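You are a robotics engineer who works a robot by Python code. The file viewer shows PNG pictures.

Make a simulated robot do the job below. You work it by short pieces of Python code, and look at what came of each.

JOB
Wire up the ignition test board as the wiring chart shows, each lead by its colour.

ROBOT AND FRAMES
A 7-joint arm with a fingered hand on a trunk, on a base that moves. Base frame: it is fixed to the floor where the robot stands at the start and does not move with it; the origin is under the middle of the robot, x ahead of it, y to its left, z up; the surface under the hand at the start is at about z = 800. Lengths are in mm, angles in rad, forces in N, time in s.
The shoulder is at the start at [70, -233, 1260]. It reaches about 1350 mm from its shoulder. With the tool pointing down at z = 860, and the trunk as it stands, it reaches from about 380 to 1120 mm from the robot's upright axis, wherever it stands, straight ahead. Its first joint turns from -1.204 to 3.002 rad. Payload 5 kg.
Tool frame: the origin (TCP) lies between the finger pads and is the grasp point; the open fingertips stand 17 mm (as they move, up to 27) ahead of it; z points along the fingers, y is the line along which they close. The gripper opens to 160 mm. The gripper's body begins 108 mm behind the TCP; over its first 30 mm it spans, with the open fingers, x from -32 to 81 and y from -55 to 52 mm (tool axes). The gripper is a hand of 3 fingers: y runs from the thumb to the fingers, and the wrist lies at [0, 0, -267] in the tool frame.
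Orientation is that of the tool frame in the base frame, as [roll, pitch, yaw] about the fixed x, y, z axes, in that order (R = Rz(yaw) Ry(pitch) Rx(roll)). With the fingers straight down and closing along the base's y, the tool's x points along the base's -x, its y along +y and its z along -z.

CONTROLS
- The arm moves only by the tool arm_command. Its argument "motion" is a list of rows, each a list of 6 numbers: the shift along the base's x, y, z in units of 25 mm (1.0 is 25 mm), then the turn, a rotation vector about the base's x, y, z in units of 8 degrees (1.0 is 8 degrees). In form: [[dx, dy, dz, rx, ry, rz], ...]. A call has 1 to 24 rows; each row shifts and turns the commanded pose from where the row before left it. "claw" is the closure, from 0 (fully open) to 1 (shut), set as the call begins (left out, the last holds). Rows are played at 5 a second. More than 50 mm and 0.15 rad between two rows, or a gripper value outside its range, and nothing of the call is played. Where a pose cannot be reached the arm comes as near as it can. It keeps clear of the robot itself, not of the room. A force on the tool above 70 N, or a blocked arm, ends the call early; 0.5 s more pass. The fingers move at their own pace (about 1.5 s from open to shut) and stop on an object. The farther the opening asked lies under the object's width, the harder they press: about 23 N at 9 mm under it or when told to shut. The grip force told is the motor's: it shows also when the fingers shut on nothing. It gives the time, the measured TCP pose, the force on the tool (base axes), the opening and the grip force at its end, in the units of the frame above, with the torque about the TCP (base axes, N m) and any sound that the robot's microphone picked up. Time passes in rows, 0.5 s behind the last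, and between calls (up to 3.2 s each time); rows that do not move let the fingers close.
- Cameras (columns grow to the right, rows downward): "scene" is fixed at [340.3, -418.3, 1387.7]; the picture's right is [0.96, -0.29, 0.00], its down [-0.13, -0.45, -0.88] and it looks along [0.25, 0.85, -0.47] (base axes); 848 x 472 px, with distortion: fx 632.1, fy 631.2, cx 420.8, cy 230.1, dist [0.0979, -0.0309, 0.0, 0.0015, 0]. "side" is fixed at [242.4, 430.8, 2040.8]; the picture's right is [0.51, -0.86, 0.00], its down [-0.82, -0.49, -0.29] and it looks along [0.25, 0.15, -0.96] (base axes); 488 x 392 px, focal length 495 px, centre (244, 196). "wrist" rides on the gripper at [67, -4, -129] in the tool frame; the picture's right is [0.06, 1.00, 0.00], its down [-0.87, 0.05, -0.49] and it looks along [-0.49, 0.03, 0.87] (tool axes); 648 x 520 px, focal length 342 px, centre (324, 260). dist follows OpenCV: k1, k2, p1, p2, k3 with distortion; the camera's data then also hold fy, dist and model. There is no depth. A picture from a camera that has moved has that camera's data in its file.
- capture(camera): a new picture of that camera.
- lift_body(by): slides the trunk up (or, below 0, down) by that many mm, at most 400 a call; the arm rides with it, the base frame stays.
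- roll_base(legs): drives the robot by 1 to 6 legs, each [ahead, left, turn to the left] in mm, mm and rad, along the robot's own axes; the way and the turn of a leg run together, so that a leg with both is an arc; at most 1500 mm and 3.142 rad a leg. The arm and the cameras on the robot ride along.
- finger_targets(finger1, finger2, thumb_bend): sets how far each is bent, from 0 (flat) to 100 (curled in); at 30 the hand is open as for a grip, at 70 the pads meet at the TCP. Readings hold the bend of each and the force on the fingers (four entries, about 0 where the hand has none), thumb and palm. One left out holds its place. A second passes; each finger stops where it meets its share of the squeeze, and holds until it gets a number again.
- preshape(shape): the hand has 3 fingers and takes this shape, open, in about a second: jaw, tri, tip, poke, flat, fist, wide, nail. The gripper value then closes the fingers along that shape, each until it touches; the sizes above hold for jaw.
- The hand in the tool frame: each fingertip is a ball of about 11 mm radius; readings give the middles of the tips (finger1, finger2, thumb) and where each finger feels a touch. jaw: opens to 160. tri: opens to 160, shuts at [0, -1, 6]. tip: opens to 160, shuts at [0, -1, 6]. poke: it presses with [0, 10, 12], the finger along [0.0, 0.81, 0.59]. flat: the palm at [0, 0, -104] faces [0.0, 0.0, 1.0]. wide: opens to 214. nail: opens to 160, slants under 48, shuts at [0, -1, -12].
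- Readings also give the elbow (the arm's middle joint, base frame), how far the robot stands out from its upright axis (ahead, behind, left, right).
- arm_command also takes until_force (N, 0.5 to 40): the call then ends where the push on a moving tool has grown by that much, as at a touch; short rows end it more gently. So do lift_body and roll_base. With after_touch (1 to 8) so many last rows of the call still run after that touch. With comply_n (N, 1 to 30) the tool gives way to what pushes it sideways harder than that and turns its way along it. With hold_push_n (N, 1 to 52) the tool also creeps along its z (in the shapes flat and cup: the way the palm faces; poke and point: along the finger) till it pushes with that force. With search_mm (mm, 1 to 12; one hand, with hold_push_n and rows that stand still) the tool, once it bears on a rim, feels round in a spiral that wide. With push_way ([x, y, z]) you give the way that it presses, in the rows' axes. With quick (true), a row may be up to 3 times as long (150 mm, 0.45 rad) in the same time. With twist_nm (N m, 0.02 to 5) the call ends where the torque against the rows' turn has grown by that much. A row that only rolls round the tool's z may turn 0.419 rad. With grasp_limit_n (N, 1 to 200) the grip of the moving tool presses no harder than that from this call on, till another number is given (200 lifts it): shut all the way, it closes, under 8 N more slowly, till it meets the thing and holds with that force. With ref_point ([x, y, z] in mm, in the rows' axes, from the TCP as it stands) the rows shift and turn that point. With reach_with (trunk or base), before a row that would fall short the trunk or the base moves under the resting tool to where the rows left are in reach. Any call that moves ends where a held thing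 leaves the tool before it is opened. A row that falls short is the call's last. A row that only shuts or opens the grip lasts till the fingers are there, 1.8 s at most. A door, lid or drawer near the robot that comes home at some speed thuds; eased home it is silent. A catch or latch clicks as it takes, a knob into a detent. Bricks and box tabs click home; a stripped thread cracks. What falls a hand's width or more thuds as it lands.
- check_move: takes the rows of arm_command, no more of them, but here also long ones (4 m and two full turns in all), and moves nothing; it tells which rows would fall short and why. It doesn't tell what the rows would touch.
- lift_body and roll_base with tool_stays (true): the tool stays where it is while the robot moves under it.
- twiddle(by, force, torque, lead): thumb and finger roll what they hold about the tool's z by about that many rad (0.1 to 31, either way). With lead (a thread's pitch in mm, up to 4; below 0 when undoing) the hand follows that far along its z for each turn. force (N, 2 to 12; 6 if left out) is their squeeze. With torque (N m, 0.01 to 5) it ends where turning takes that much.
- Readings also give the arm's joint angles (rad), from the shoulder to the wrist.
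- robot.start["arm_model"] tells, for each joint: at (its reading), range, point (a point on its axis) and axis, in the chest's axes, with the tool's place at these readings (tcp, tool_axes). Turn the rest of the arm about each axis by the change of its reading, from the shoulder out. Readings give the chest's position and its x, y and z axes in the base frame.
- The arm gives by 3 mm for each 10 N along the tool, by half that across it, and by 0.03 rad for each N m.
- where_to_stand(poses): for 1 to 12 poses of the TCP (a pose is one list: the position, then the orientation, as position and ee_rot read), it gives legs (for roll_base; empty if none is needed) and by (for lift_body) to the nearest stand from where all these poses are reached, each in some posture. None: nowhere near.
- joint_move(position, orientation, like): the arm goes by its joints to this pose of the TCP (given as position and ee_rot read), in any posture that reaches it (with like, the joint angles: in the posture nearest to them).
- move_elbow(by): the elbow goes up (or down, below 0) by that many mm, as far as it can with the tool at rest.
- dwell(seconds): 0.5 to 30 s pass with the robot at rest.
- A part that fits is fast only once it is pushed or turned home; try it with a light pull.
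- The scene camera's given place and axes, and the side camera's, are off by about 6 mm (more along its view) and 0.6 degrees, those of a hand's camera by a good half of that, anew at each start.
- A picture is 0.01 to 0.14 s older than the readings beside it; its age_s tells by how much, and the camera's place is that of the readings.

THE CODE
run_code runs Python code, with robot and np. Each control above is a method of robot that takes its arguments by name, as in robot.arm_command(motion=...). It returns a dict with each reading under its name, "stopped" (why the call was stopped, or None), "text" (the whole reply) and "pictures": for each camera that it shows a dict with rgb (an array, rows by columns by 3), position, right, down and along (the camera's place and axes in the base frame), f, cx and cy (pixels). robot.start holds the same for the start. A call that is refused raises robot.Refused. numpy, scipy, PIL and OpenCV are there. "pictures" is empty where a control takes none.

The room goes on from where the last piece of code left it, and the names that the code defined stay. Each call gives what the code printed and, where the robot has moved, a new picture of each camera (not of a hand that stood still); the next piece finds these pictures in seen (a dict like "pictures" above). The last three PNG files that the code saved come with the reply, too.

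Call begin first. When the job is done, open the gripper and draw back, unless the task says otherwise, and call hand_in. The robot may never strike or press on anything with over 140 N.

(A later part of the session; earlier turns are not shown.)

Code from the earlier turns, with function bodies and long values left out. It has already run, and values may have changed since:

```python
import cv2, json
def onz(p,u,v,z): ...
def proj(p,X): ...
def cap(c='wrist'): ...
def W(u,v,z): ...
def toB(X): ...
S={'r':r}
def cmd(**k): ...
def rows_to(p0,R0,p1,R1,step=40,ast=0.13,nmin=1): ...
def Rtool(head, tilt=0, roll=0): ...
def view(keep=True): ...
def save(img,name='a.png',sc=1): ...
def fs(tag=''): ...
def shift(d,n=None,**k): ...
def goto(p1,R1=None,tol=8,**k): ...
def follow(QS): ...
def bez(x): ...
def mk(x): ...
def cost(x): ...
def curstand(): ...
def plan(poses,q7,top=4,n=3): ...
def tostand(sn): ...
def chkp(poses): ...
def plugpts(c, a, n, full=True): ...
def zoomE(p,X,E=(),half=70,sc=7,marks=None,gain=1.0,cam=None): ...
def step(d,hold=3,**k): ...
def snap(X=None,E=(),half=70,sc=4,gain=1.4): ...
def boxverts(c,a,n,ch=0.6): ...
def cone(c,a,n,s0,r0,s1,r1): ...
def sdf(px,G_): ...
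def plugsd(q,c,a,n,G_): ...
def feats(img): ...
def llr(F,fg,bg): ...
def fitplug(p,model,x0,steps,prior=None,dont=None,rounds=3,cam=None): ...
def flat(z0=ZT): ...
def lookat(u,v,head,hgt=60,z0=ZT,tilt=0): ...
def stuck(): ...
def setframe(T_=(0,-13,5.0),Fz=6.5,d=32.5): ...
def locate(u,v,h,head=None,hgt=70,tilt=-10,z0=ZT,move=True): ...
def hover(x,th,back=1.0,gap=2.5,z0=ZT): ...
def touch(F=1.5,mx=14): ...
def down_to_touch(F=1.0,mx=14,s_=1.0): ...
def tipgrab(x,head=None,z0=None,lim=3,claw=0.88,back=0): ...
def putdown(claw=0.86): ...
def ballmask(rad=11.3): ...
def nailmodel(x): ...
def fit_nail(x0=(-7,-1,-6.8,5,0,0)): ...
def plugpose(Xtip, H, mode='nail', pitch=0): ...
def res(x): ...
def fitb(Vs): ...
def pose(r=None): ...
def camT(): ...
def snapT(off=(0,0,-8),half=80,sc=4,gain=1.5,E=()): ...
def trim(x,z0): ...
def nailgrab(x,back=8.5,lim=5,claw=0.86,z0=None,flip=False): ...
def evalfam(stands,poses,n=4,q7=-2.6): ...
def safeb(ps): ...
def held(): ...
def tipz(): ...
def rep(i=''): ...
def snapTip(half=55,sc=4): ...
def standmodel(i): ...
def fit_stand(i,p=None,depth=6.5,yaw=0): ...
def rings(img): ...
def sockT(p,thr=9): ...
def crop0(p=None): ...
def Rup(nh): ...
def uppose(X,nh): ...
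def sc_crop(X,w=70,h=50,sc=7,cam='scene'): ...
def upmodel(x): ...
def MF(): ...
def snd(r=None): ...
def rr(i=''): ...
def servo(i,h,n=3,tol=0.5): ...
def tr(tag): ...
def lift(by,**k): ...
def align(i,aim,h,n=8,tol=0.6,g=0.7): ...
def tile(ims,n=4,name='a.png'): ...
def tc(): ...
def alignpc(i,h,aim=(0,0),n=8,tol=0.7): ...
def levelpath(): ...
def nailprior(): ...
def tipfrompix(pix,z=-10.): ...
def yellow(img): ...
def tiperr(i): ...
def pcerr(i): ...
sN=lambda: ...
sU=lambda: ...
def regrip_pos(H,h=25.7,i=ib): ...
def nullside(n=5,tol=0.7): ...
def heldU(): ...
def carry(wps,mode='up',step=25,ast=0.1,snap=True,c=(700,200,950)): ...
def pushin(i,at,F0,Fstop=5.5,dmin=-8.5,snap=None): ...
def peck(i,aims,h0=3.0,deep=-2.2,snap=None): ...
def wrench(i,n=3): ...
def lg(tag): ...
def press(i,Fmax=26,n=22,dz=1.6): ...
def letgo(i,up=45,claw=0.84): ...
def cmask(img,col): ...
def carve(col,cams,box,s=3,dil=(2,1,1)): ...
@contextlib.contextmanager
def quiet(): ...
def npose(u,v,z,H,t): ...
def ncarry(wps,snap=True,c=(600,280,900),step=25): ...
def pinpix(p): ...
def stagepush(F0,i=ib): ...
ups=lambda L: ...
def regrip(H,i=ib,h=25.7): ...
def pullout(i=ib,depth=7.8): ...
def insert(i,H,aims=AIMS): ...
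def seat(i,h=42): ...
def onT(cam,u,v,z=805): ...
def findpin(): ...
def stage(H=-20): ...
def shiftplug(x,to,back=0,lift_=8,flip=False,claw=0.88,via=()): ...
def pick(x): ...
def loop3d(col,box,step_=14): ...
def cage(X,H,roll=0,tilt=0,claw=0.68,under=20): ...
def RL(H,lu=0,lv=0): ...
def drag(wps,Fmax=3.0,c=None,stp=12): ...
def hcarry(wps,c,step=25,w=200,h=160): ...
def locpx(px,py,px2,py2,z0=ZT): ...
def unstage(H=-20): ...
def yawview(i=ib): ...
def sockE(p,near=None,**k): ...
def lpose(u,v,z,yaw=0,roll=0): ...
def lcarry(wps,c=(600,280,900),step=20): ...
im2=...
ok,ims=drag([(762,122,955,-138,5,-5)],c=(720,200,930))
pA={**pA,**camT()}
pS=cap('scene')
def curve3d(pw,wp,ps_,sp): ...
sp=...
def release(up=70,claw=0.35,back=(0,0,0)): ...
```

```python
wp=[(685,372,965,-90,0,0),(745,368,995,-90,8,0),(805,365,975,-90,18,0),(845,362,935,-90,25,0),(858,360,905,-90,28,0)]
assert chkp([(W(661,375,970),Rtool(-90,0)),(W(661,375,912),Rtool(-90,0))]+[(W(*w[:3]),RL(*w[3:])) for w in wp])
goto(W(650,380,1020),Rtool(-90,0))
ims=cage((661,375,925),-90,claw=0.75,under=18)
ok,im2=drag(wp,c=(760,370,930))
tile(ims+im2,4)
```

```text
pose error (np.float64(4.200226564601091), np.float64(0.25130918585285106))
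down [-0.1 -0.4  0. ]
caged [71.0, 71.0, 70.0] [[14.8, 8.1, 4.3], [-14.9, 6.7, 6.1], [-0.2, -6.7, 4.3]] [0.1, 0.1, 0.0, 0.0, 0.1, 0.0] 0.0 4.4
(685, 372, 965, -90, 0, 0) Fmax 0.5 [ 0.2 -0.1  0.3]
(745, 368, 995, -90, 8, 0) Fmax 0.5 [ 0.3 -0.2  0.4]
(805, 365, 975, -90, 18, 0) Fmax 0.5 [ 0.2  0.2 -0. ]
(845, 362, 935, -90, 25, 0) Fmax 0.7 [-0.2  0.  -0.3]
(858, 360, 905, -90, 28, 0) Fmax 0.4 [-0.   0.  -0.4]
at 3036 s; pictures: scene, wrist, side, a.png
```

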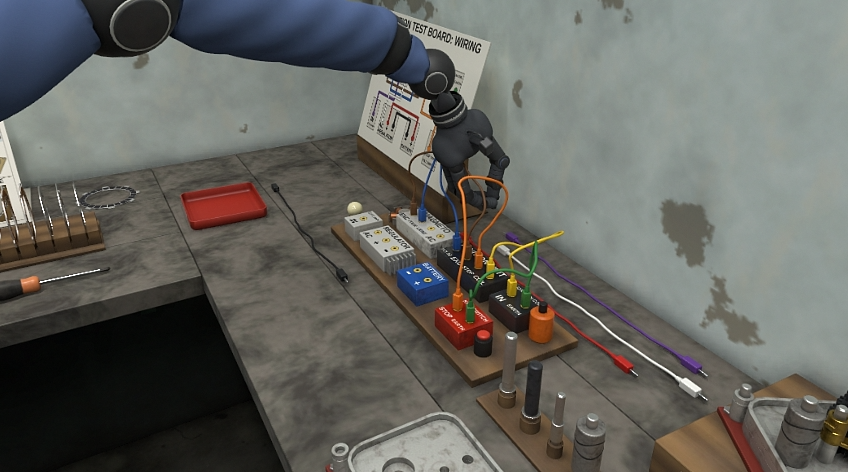

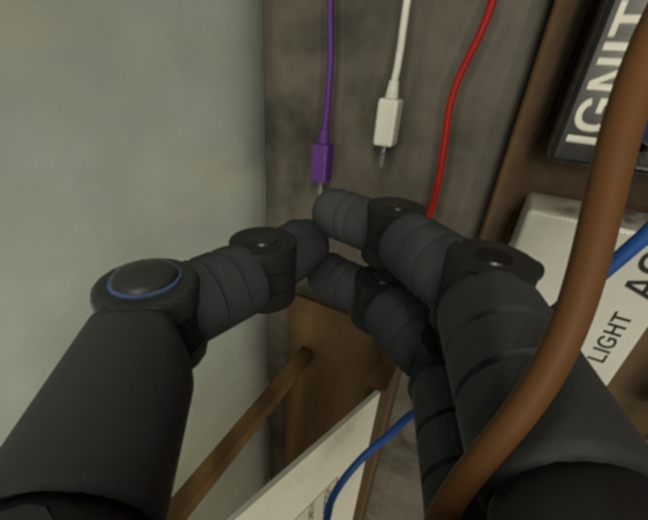

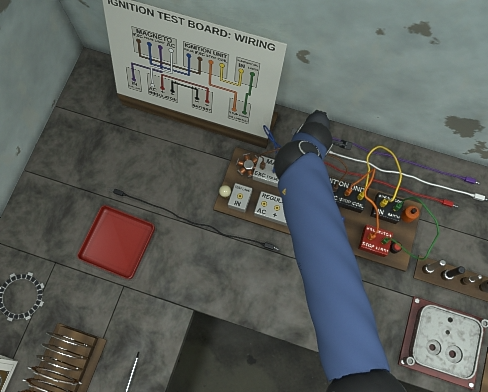

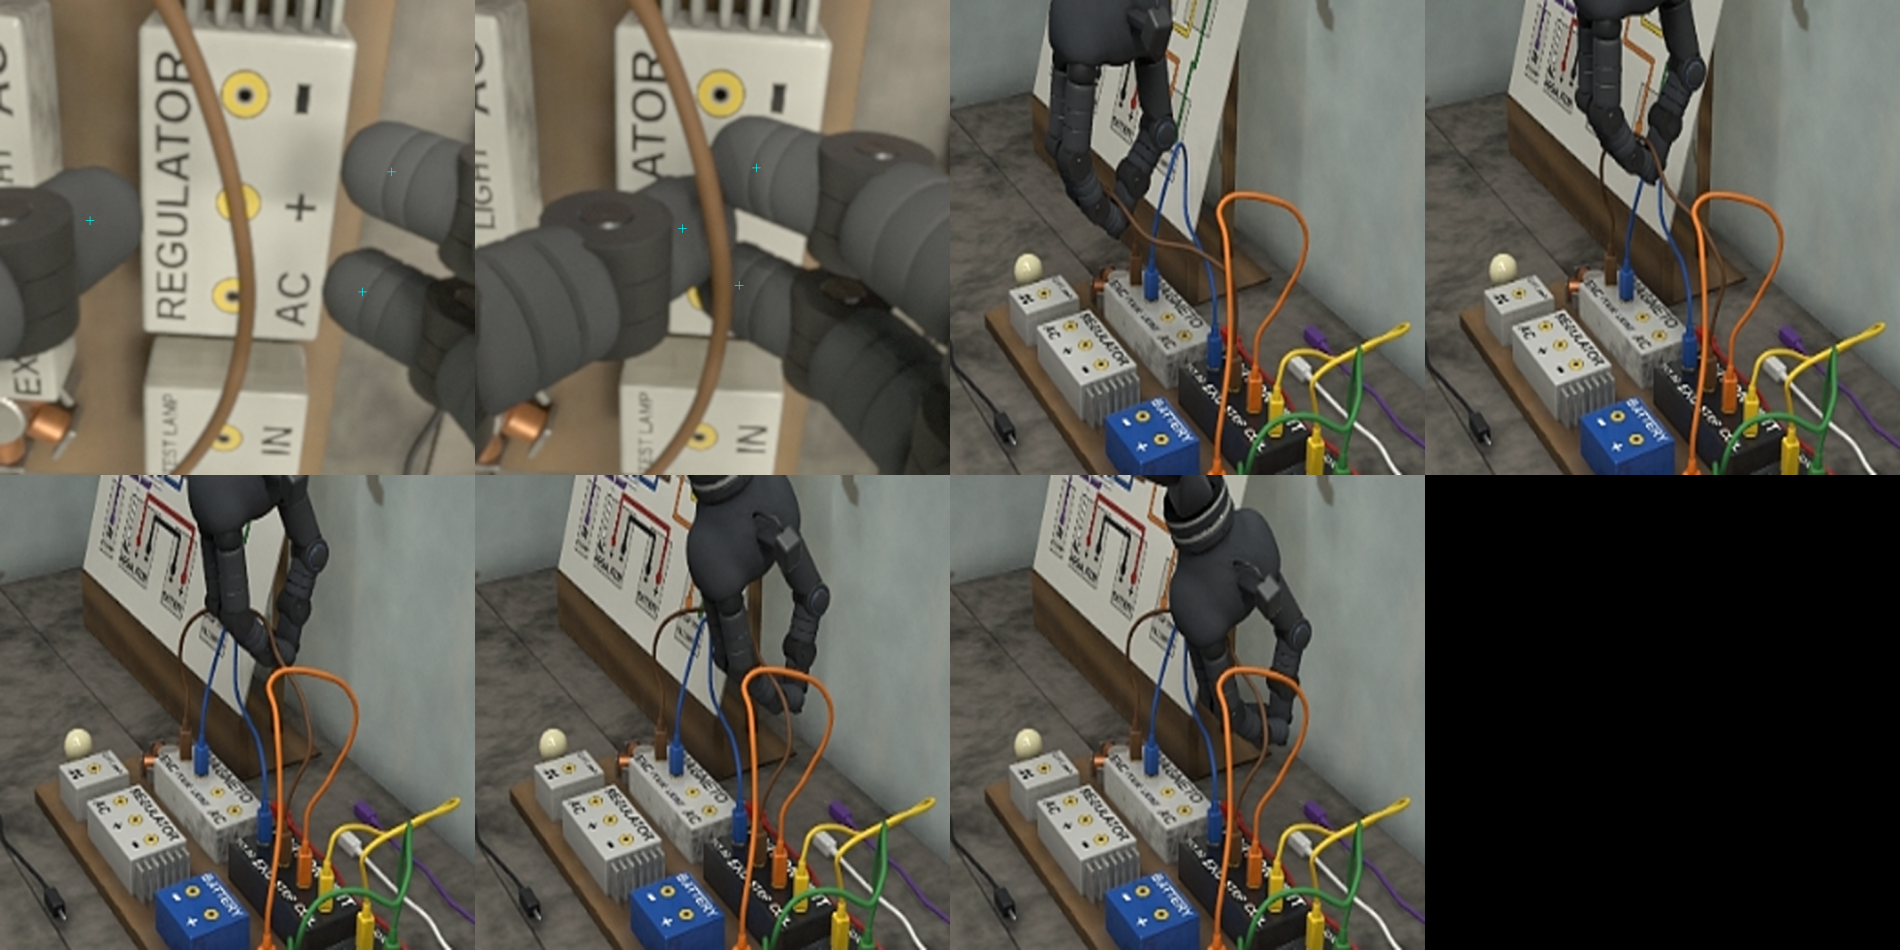

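```python
ok,ims=drag([(830,362,945,-90,22,0),(785,365,980,-90,8,0),(765,365,990,-90,0,0)],c=(760,370,930))
cmd(motion=[[0]*6]*6,claw=0.5); ims.append(sc_crop(W(760,370,930),130,100,3))
tile(ims,4); save(view(False)['rgb'],'b.png',1.5)
```

```text
(830, 362, 945, -90, 22, 0) Fmax 0.8 [-0.3 -0.1 -0. ]
(785, 365, 980, -90, 8, 0) Fmax 0.6 [-0.  -0.3 -0.5]
(765, 365, 990, -90, 0, 0) Fmax 0.4 [ 0.   0.2 -0. ]
at 3053 s; pictures: scene, wrist, side, a.png, b.png
```

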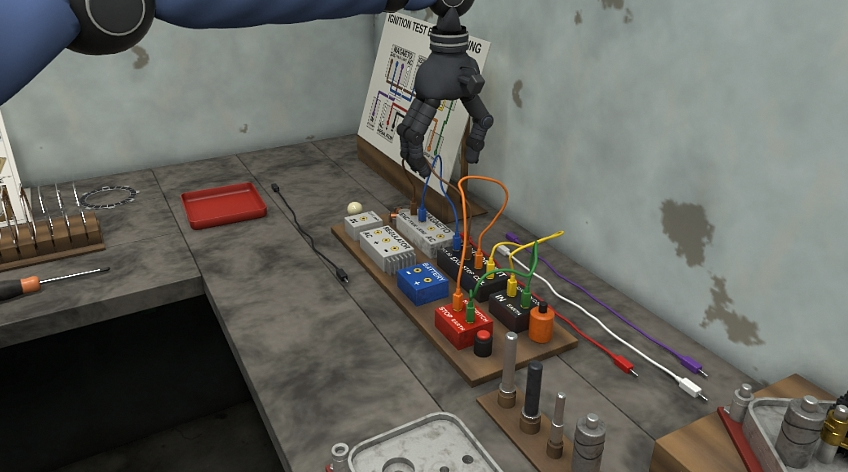

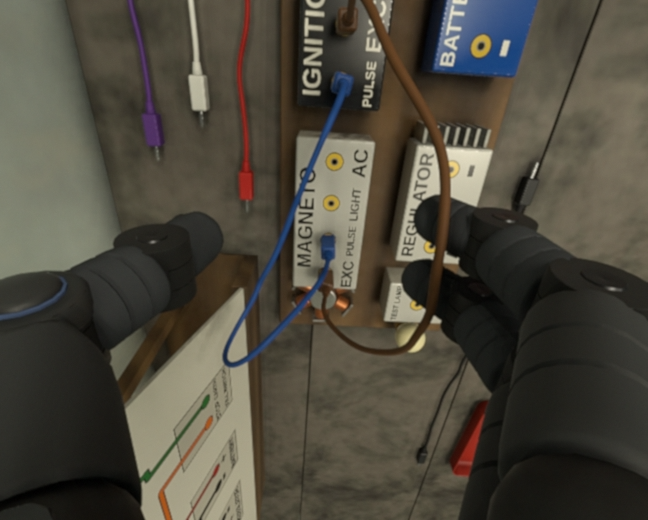

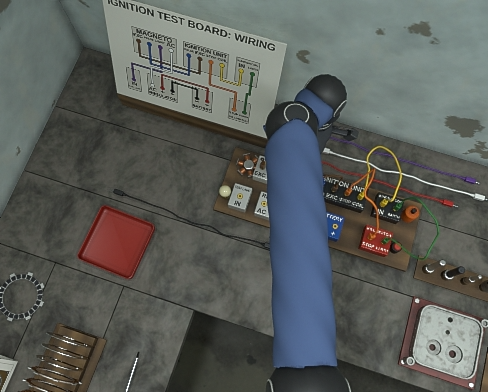

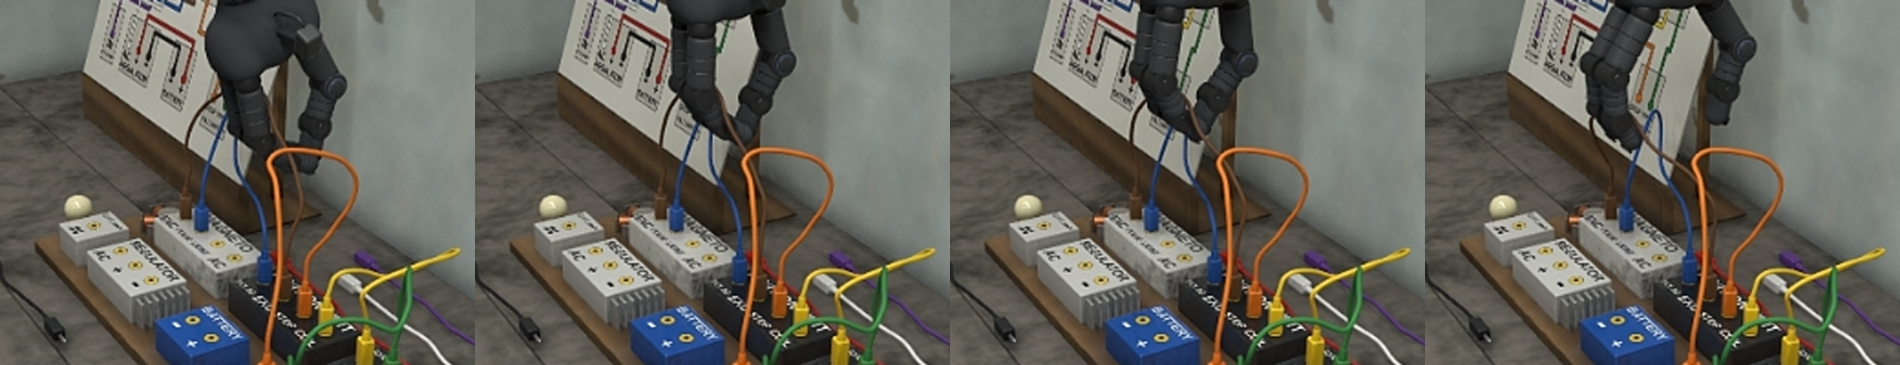

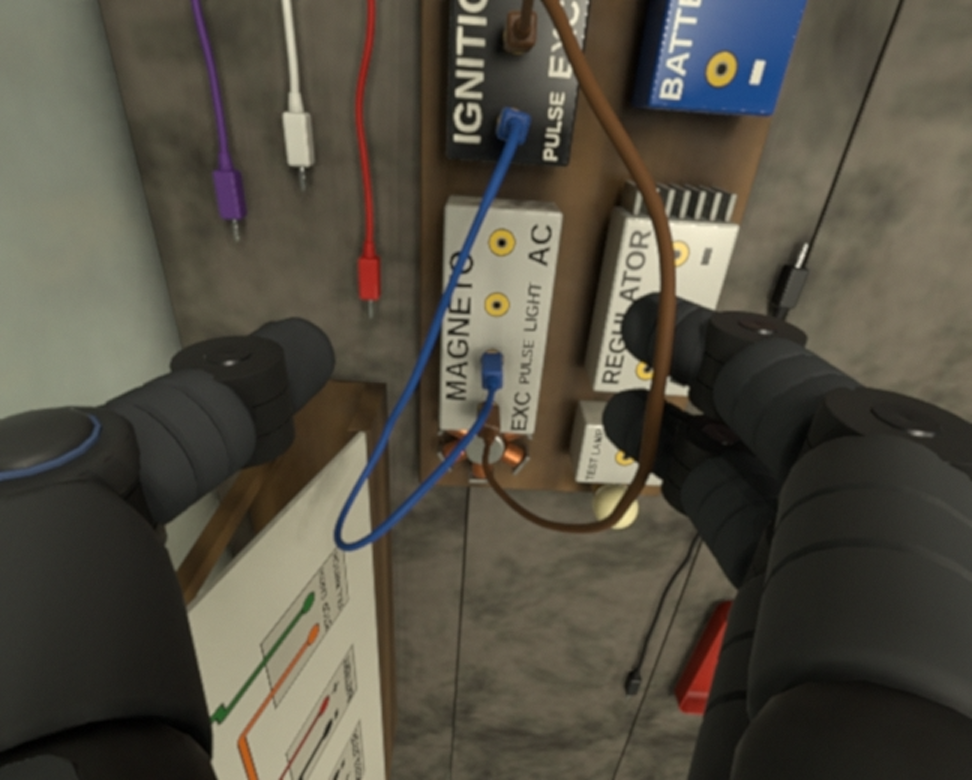

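```python
cmd(motion=[[0]*6]*6,claw=0.92); ims=[]
for k in range(3):
    step([0,0,7],2); print(toB(pose()[0]).round(),MF().round(1)); ims+=[sc_crop(pose()[0],40,40,6),snapT((0,0,0),80,3)]
tile(ims[::2]+ims[1::2],3)
```

```text
[764. 364. 997.] [ 0.  -0.2  0.1]
[ 763.  365. 1003.] [-0.2  0.2 -0.3]
[ 763.  366. 1010.] [-0.2  0.2 -0.3]
at 3059 s; pictures: scene, wrist, side, a.png
```

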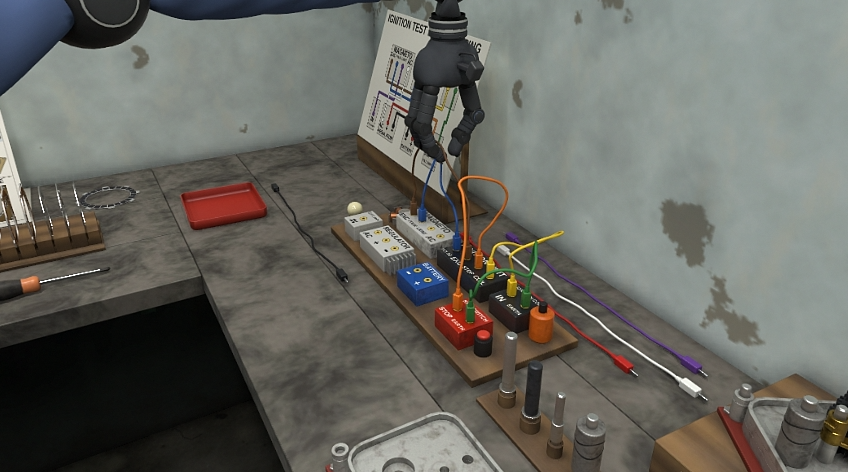

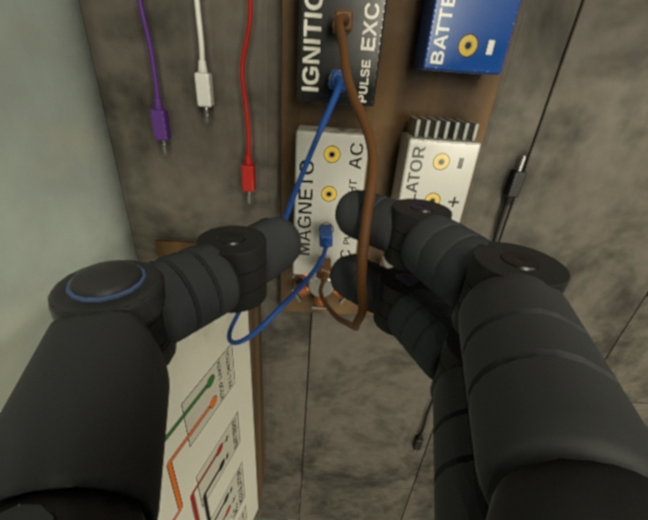

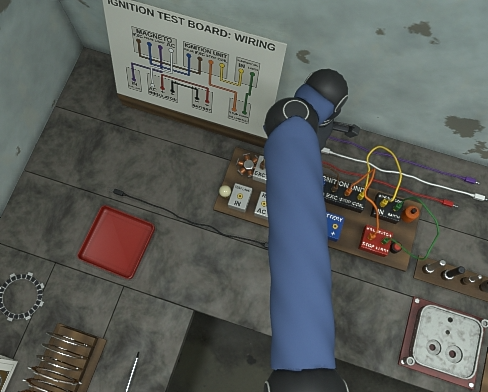

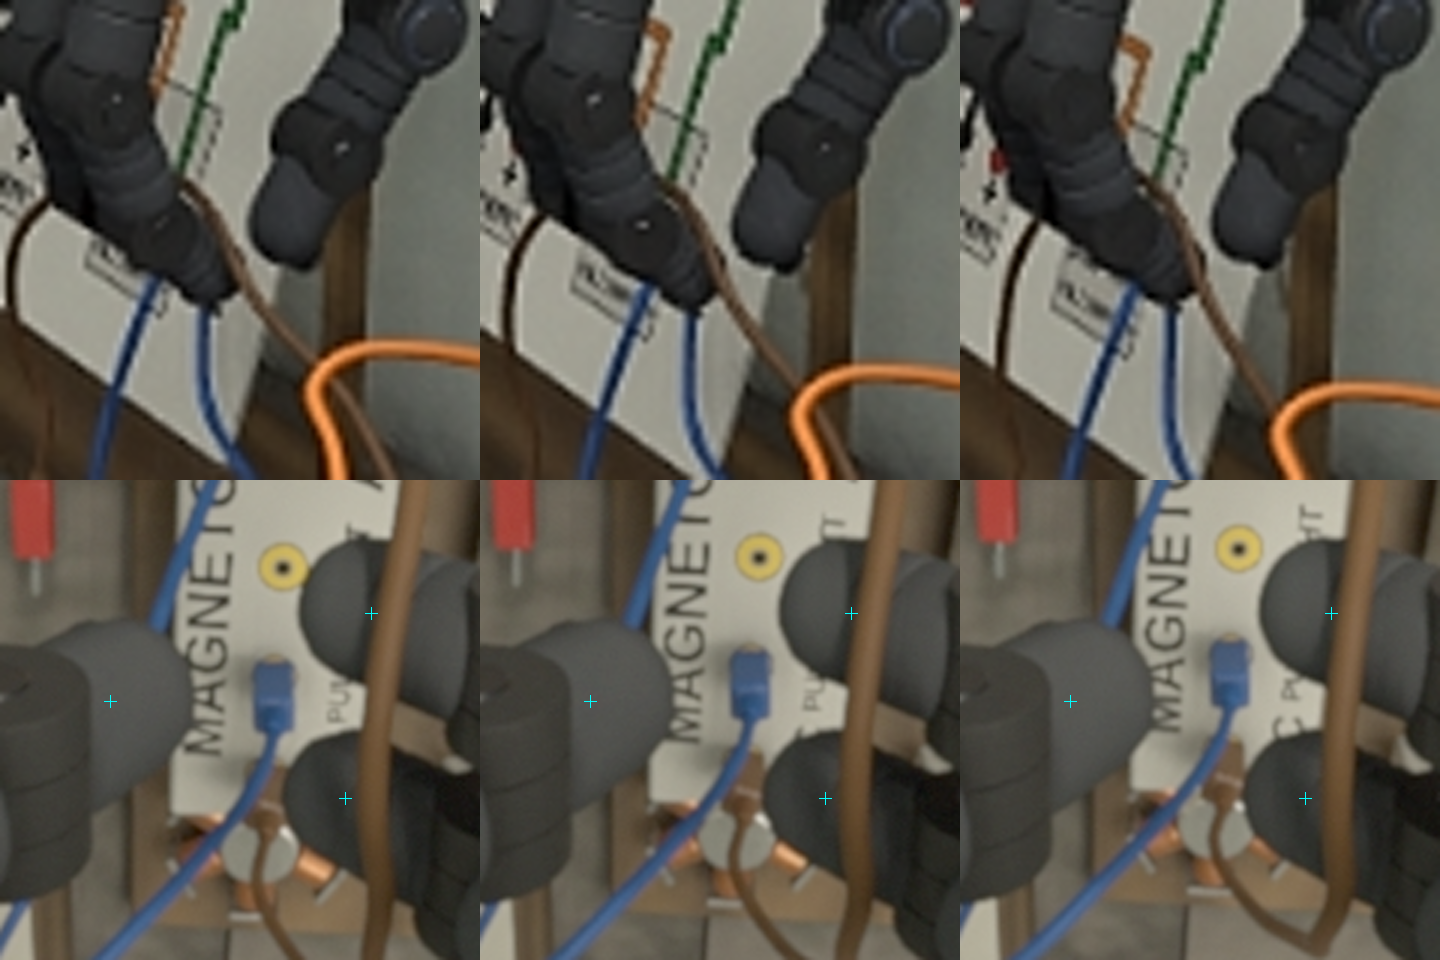

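```python
cmd(motion=[[0]*6]*6,claw=0.99,grasp_limit_n=4); ims=[]
for k in range(10):
    step([0,0,4],3); F=MF(); print(toB(pose()[0]).round(),F.round(1))
    if F[2]<-1.3: break
ims=[sc_crop(pose()[0],40,40,6),snapT((0,0,0),80,3)]; fs(); tile(ims,2)
```

```text
[ 764.  365. 1015.] [ 0.   0.  -0.6]
[ 763.  364. 1017.] [ 0.1 -0.  -1.3]
[ 764.  365. 1020.] [-0.2 -0.4 -3.1]
 [72.0, 72.0, 70.0] [[15.0, 4.3, 8.1], [-14.8, 4.0, 6.8], [-0.3, -7.9, 4.9]] [0.0, 0.0, 0.0, 0.0, 0.1, 0.0] 0.0 3.9
at 3064 s; pictures: scene, wrist, side, a.png
```

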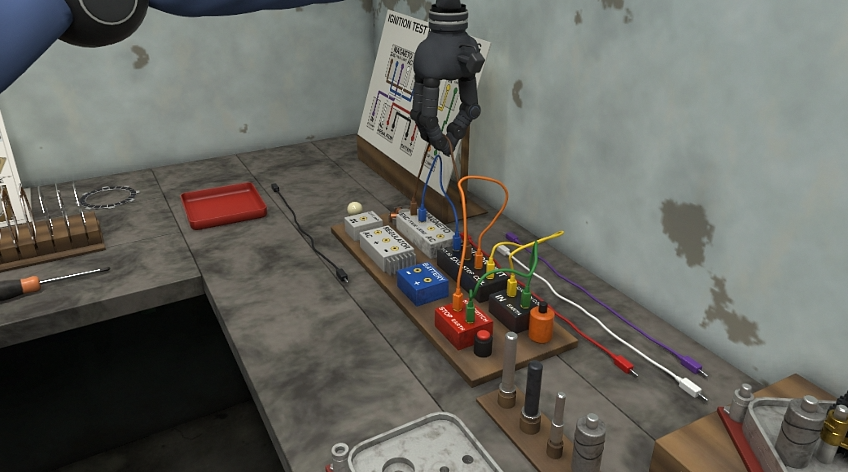

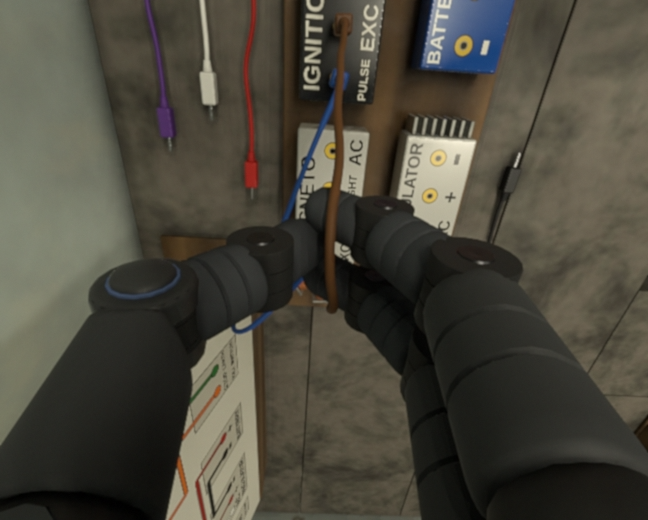

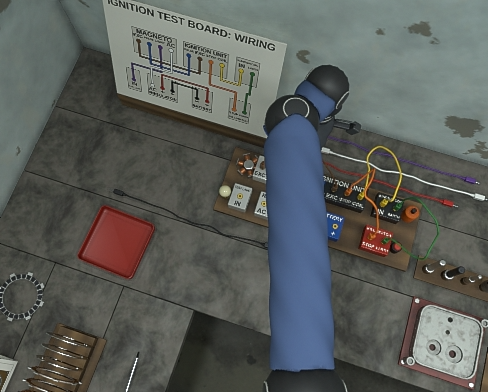

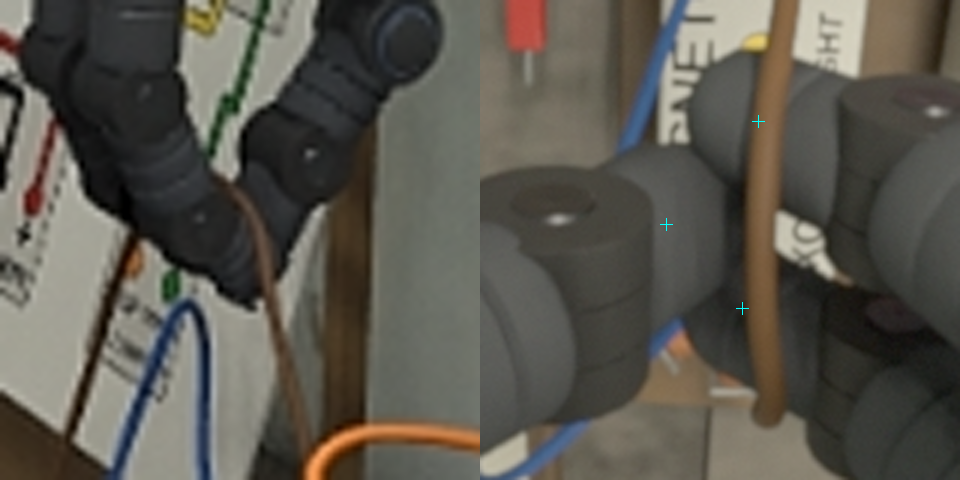

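```python
step([0,0,-4],2); print(MF())
for lu in (0,8,14,20):
    print(lu,chkp([(W(830,365,990),RL(-90,lu*0.6)),(W(880,365,930),RL(-90,lu))]))
```

```text
[ 0.01  0.19 -0.87]
2 would fall short: row 1, 2 (row 1: the arm is stretched; short by 25.0 mm and 0.0 rad; no clear posture reaches the last pose from here; it does with the base 0.0 mm ahead and -200.0 to the left; with reach_with the robot looks for a place from which the rows are in reach)
fingertips at the last pose, as now bent (base frame): [[784.0, 530.0, 921.0], [777.0, 560.0, 921.0], [792.0, 547.0, 923.0]]
0 False
2 would fall short: row 2 (row 2: the arm is stretched; short by 72.0 mm and 0.052 rad; no clear posture reaches the last pose from here; it does with the base 0.0 mm ahead and -200.0 to the left; it does with the tool turned by [0.122, -0.506, 0.0] rad about the base axes; with reach_with the robot looks for a place from which the rows are in reach)
fingertips at the last pose, as now bent (base frame): [[785.0, 530.0, 920.0], [778.0, 560.0, 920.0], [793.0, 548.0, 924.0]]
8 False
14 True
20 True
at 3067 s; pictures: scene, wrist, side
```

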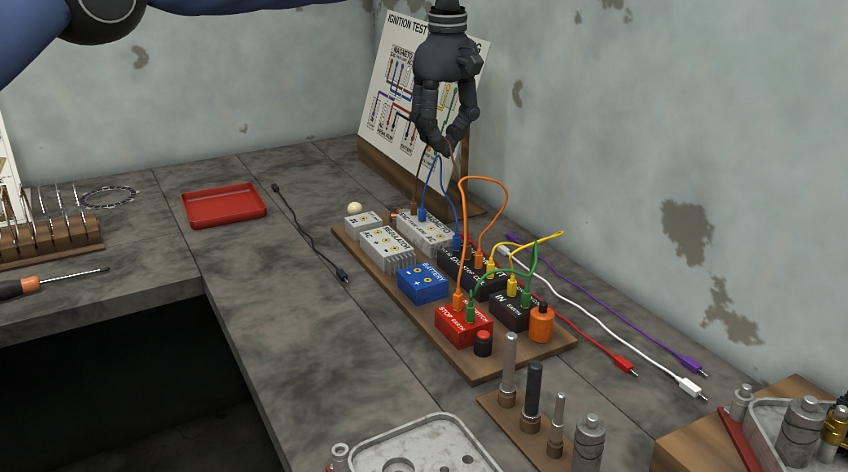

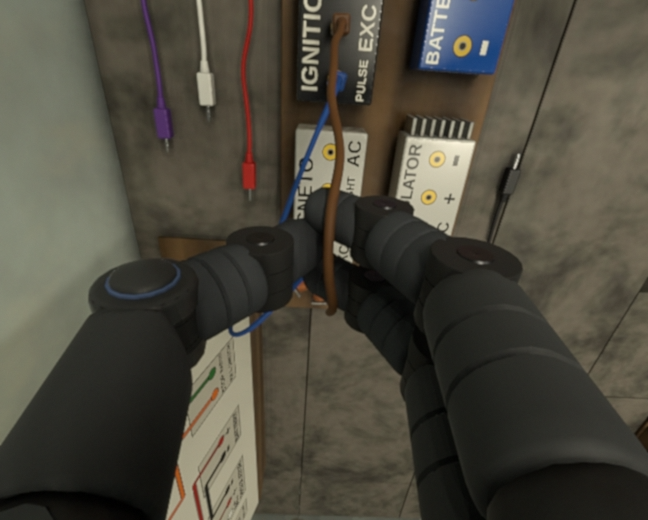

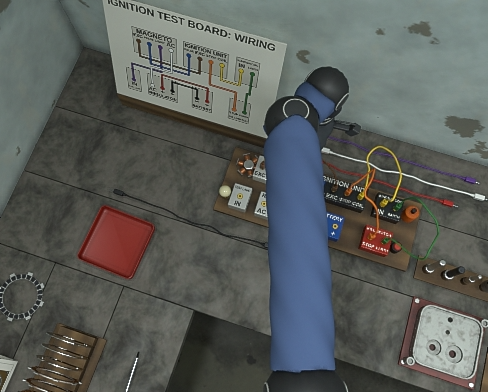

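```python
rad=141.;ims=[]
for th in range(6,61,6):
    t=np.radians(th);d=W(np.sin(t),0,np.cos(t));R=RL(-90,min(16,th*0.32))
    p_=W(753,365,885)+d*rad-R@np.array([0,9,-10.])
    if toB(p_)[0]>884: break
    cmd(motion=rows_to(*pose(),p_,R,20,0.1)+[[0]*6]*3); F=np.array(S['r']['mean force']); fr=-F@d
    print(th,rad,toB(pose()[0]).round(),round(fr,1)); rad+=float(np.clip((0.6-fr)*1.5,-4,1.5))
    assert fr<4
ims=[sc_crop(W(800,370,930),90,70,4),snapT((0,0,0),140,2)]
ok,im2=drag([(880,365,920,-90,17,0),(876,365,895,-90,17,0)],c=(800,370,930))
tile(ims+im2+[view(False)['rgb']],3)
```

```text
6 141.0 [ 779.  365. 1015.] 0.9
12 140.47815276341976 [ 791.  366. 1013.] 0.6
18 140.41143249994343 [ 805.  363. 1007.] 0.7
24 140.3334809154983 [ 823.  368. 1005.] 0.8
30 139.96305787880937 [834. 362. 999.] 0.6
36 139.96003108550934 [846. 364. 991.] 0.7
42 139.78367250922537 [858. 365. 982.] 1.2
48 138.9175325703885 [866. 366. 968.] 1.7
54 137.30825462486058 [877. 364. 959.] 0.6
60 137.34220944096177 [883. 365. 946.] 0.7
(880, 365, 920, -90, 17, 0) Fmax 0.5 [ 0.1 -0.3 -0.1]
(876, 365, 895, -90, 17, 0) Fmax 0.5 [ 0.4  0.1 -0.3]
at 3088 s; pictures: scene, wrist, side, a.png
```

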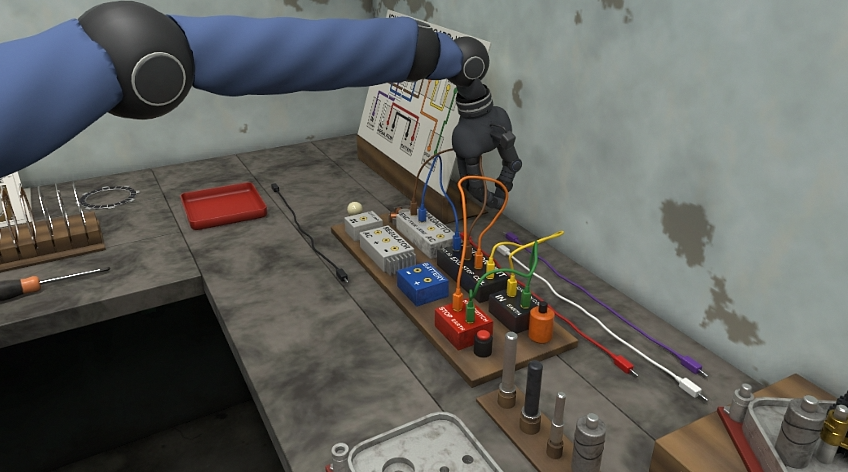

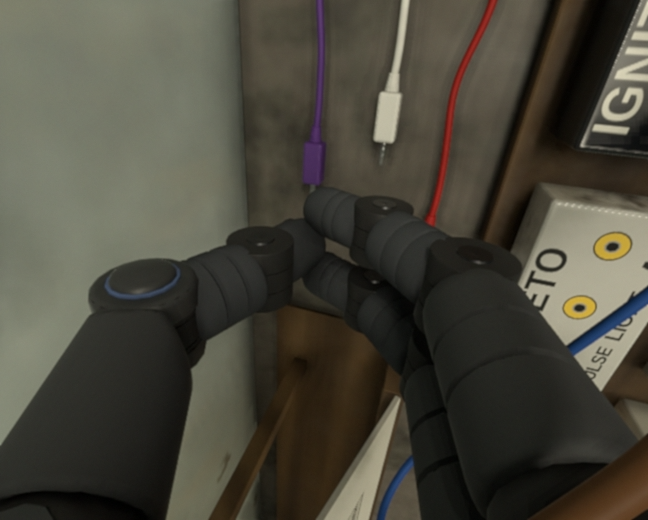

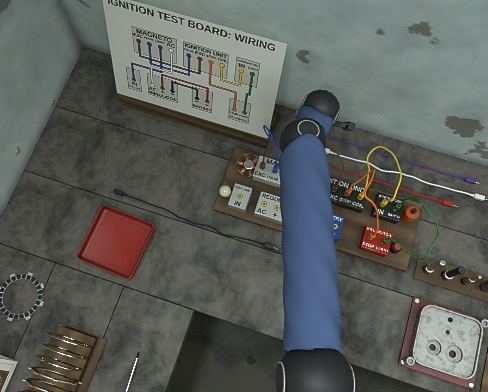

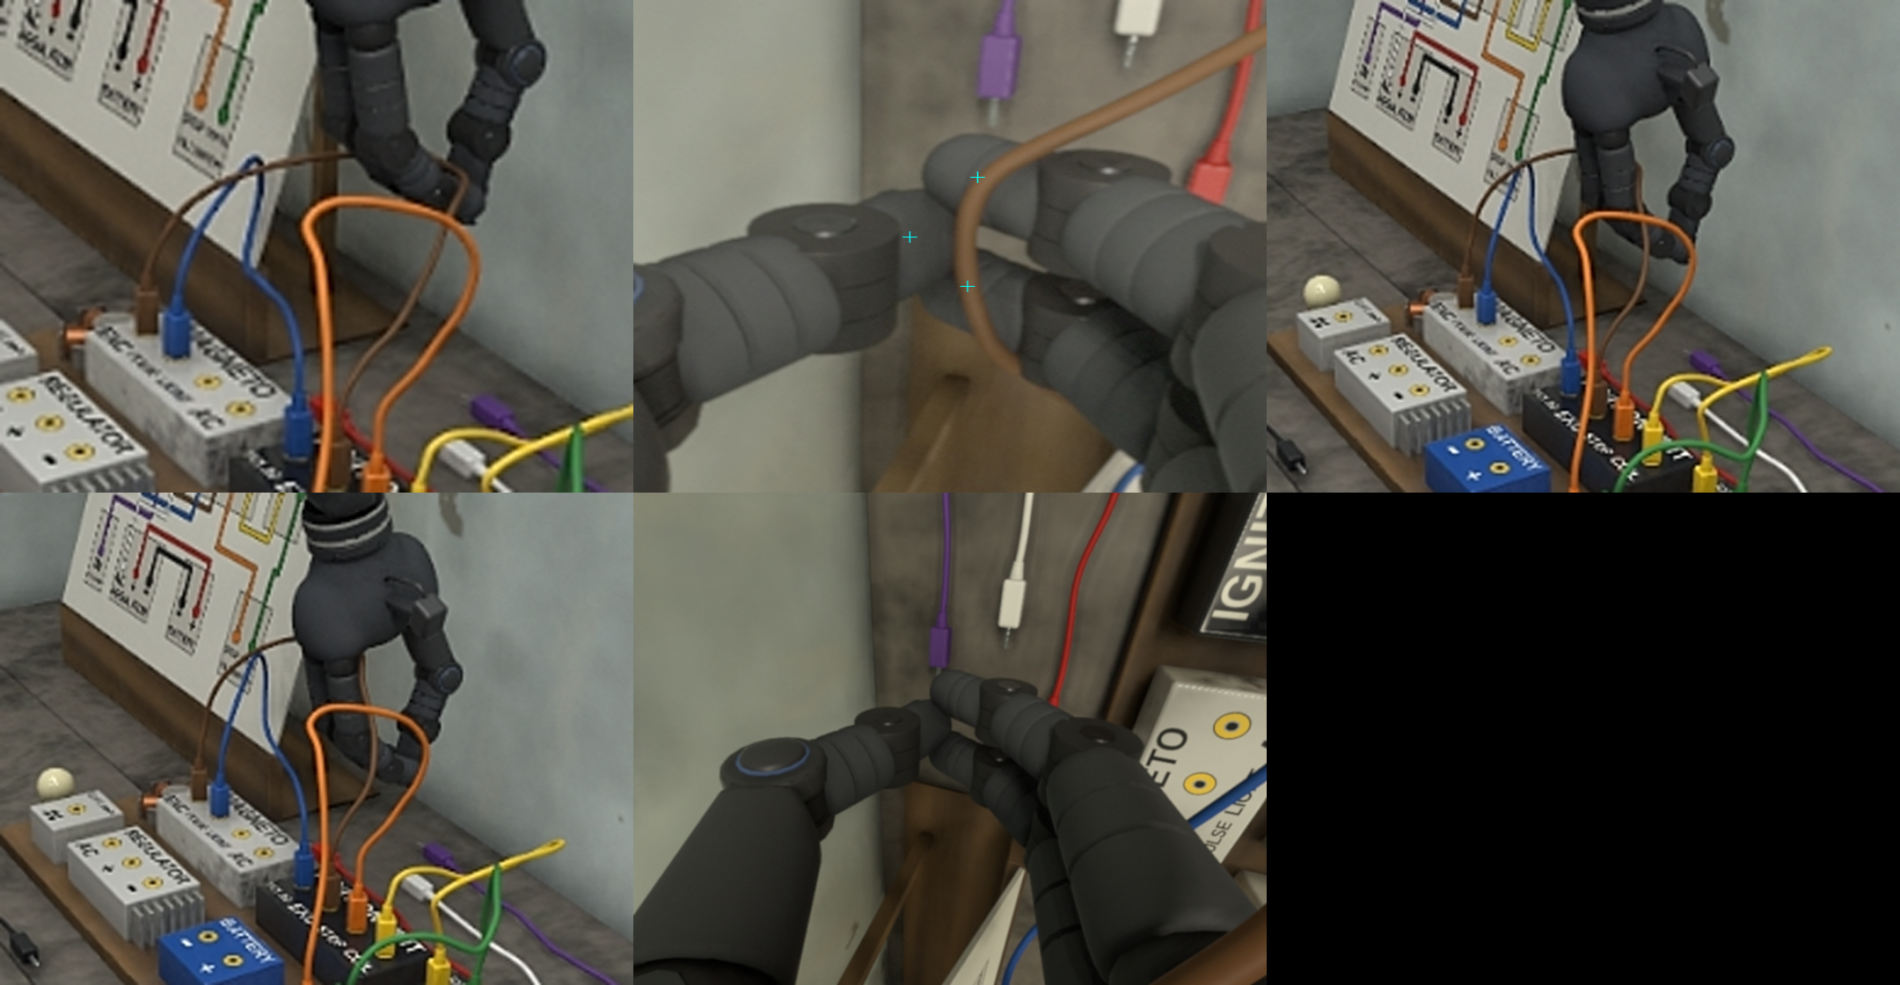

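```python
ok,ims=drag([(850,365,935,-90,16,0),(800,365,965,-90,8,0),(775,365,975,-90,3,0)],c=(760,370,930))
cmd(motion=[[0]*6]*6,claw=0.45); ims.append(sc_crop(W(760,370,930),130,100,3))
tile(ims,4); save(view(False)['rgb'],'b.png',1.5)
```

```text
halt at [856. 362. 926.] [-2.   0.3 -5.9] None
at 3097 s; pictures: scene, wrist, side, a.png, b.png
```

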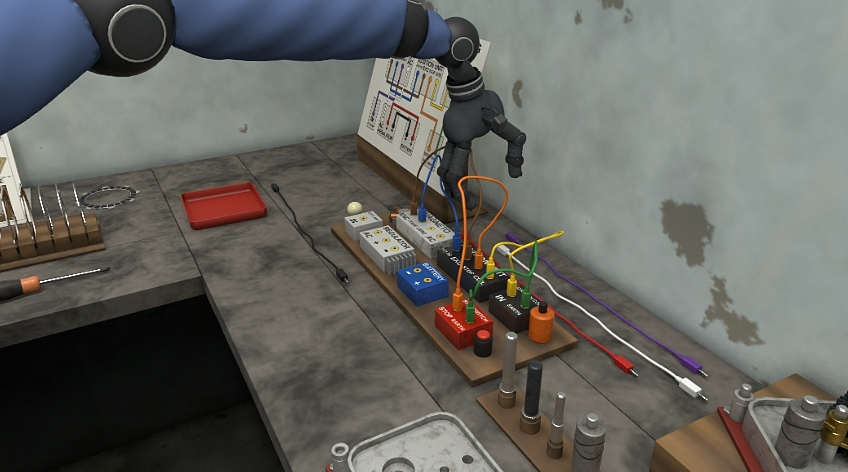

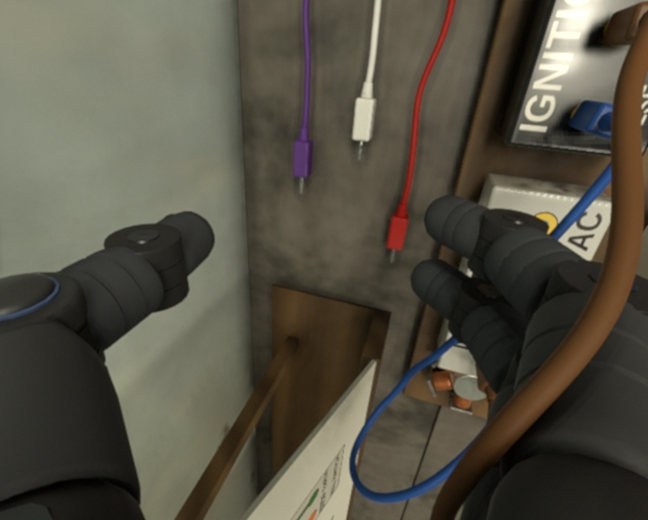

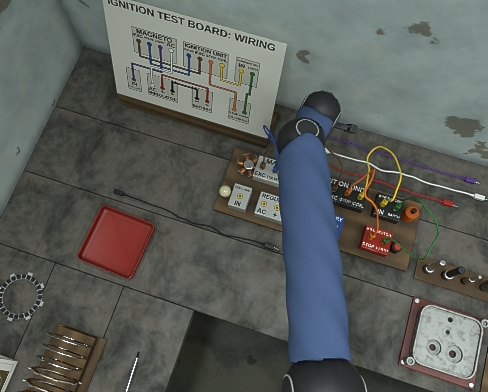

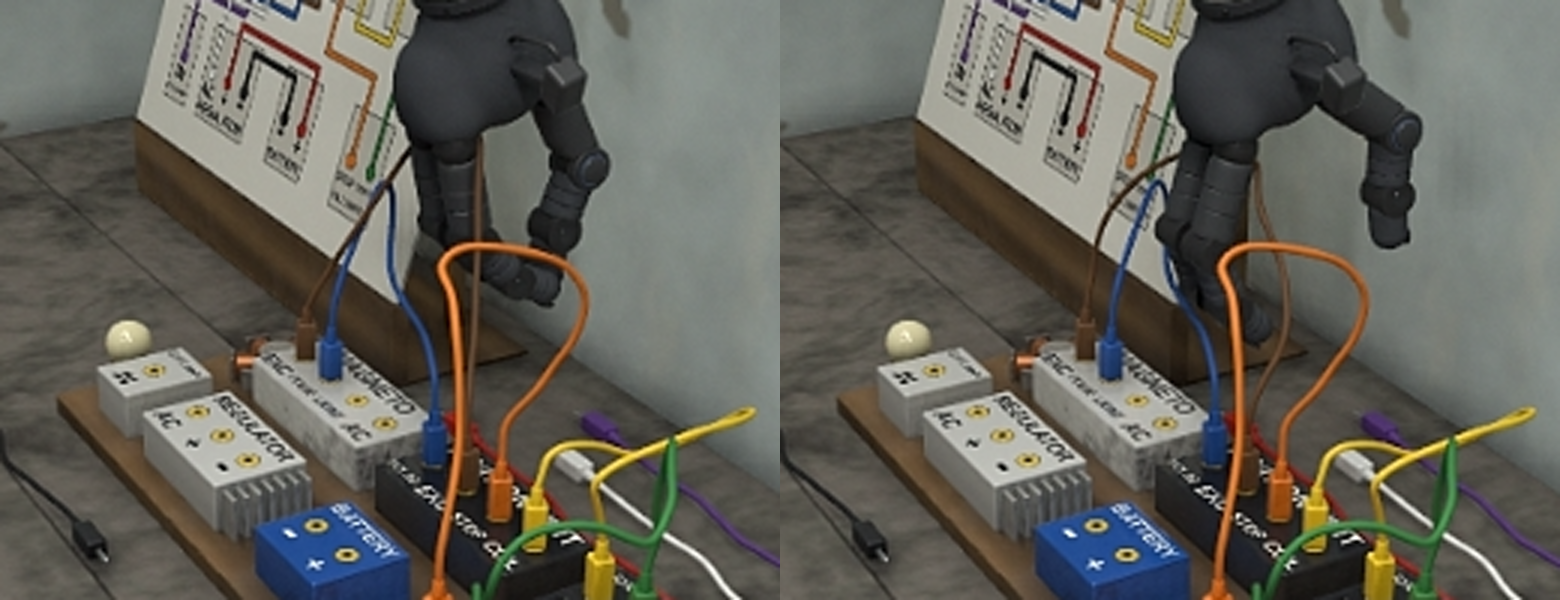

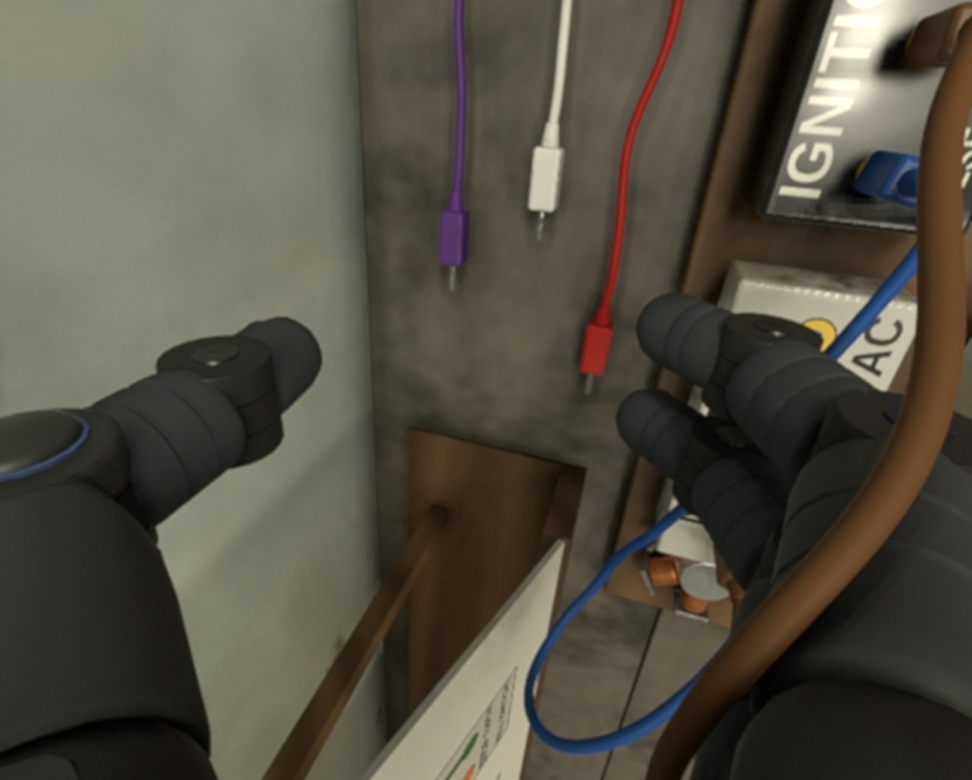

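```python
ok,ims=drag([(810,365,945,-90,8,0),(770,365,970,-90,0,0),(745,365,1005,-90,-3,0),(735,365,1050,-90,0,0)],Fmax=1.8,c=(760,370,930),stp=9)
tile(ims,4); save(view(False)['rgb'],'b.png',1.5)
```

```text
(810, 365, 945, -90, 8, 0) Fmax 0.7 [-0.1  0.4  0.1]
(770, 365, 970, -90, 0, 0) Fmax 0.8 [-0.3 -0.1 -0.1]
(745, 365, 1005, -90, -3, 0) Fmax 0.7 [-0.3  0.  -0.2]
(735, 365, 1050, -90, 0, 0) Fmax 0.5 [ 0.  -0.2  0.4]
at 3117 s; pictures: scene, wrist, side, a.png, b.png
```

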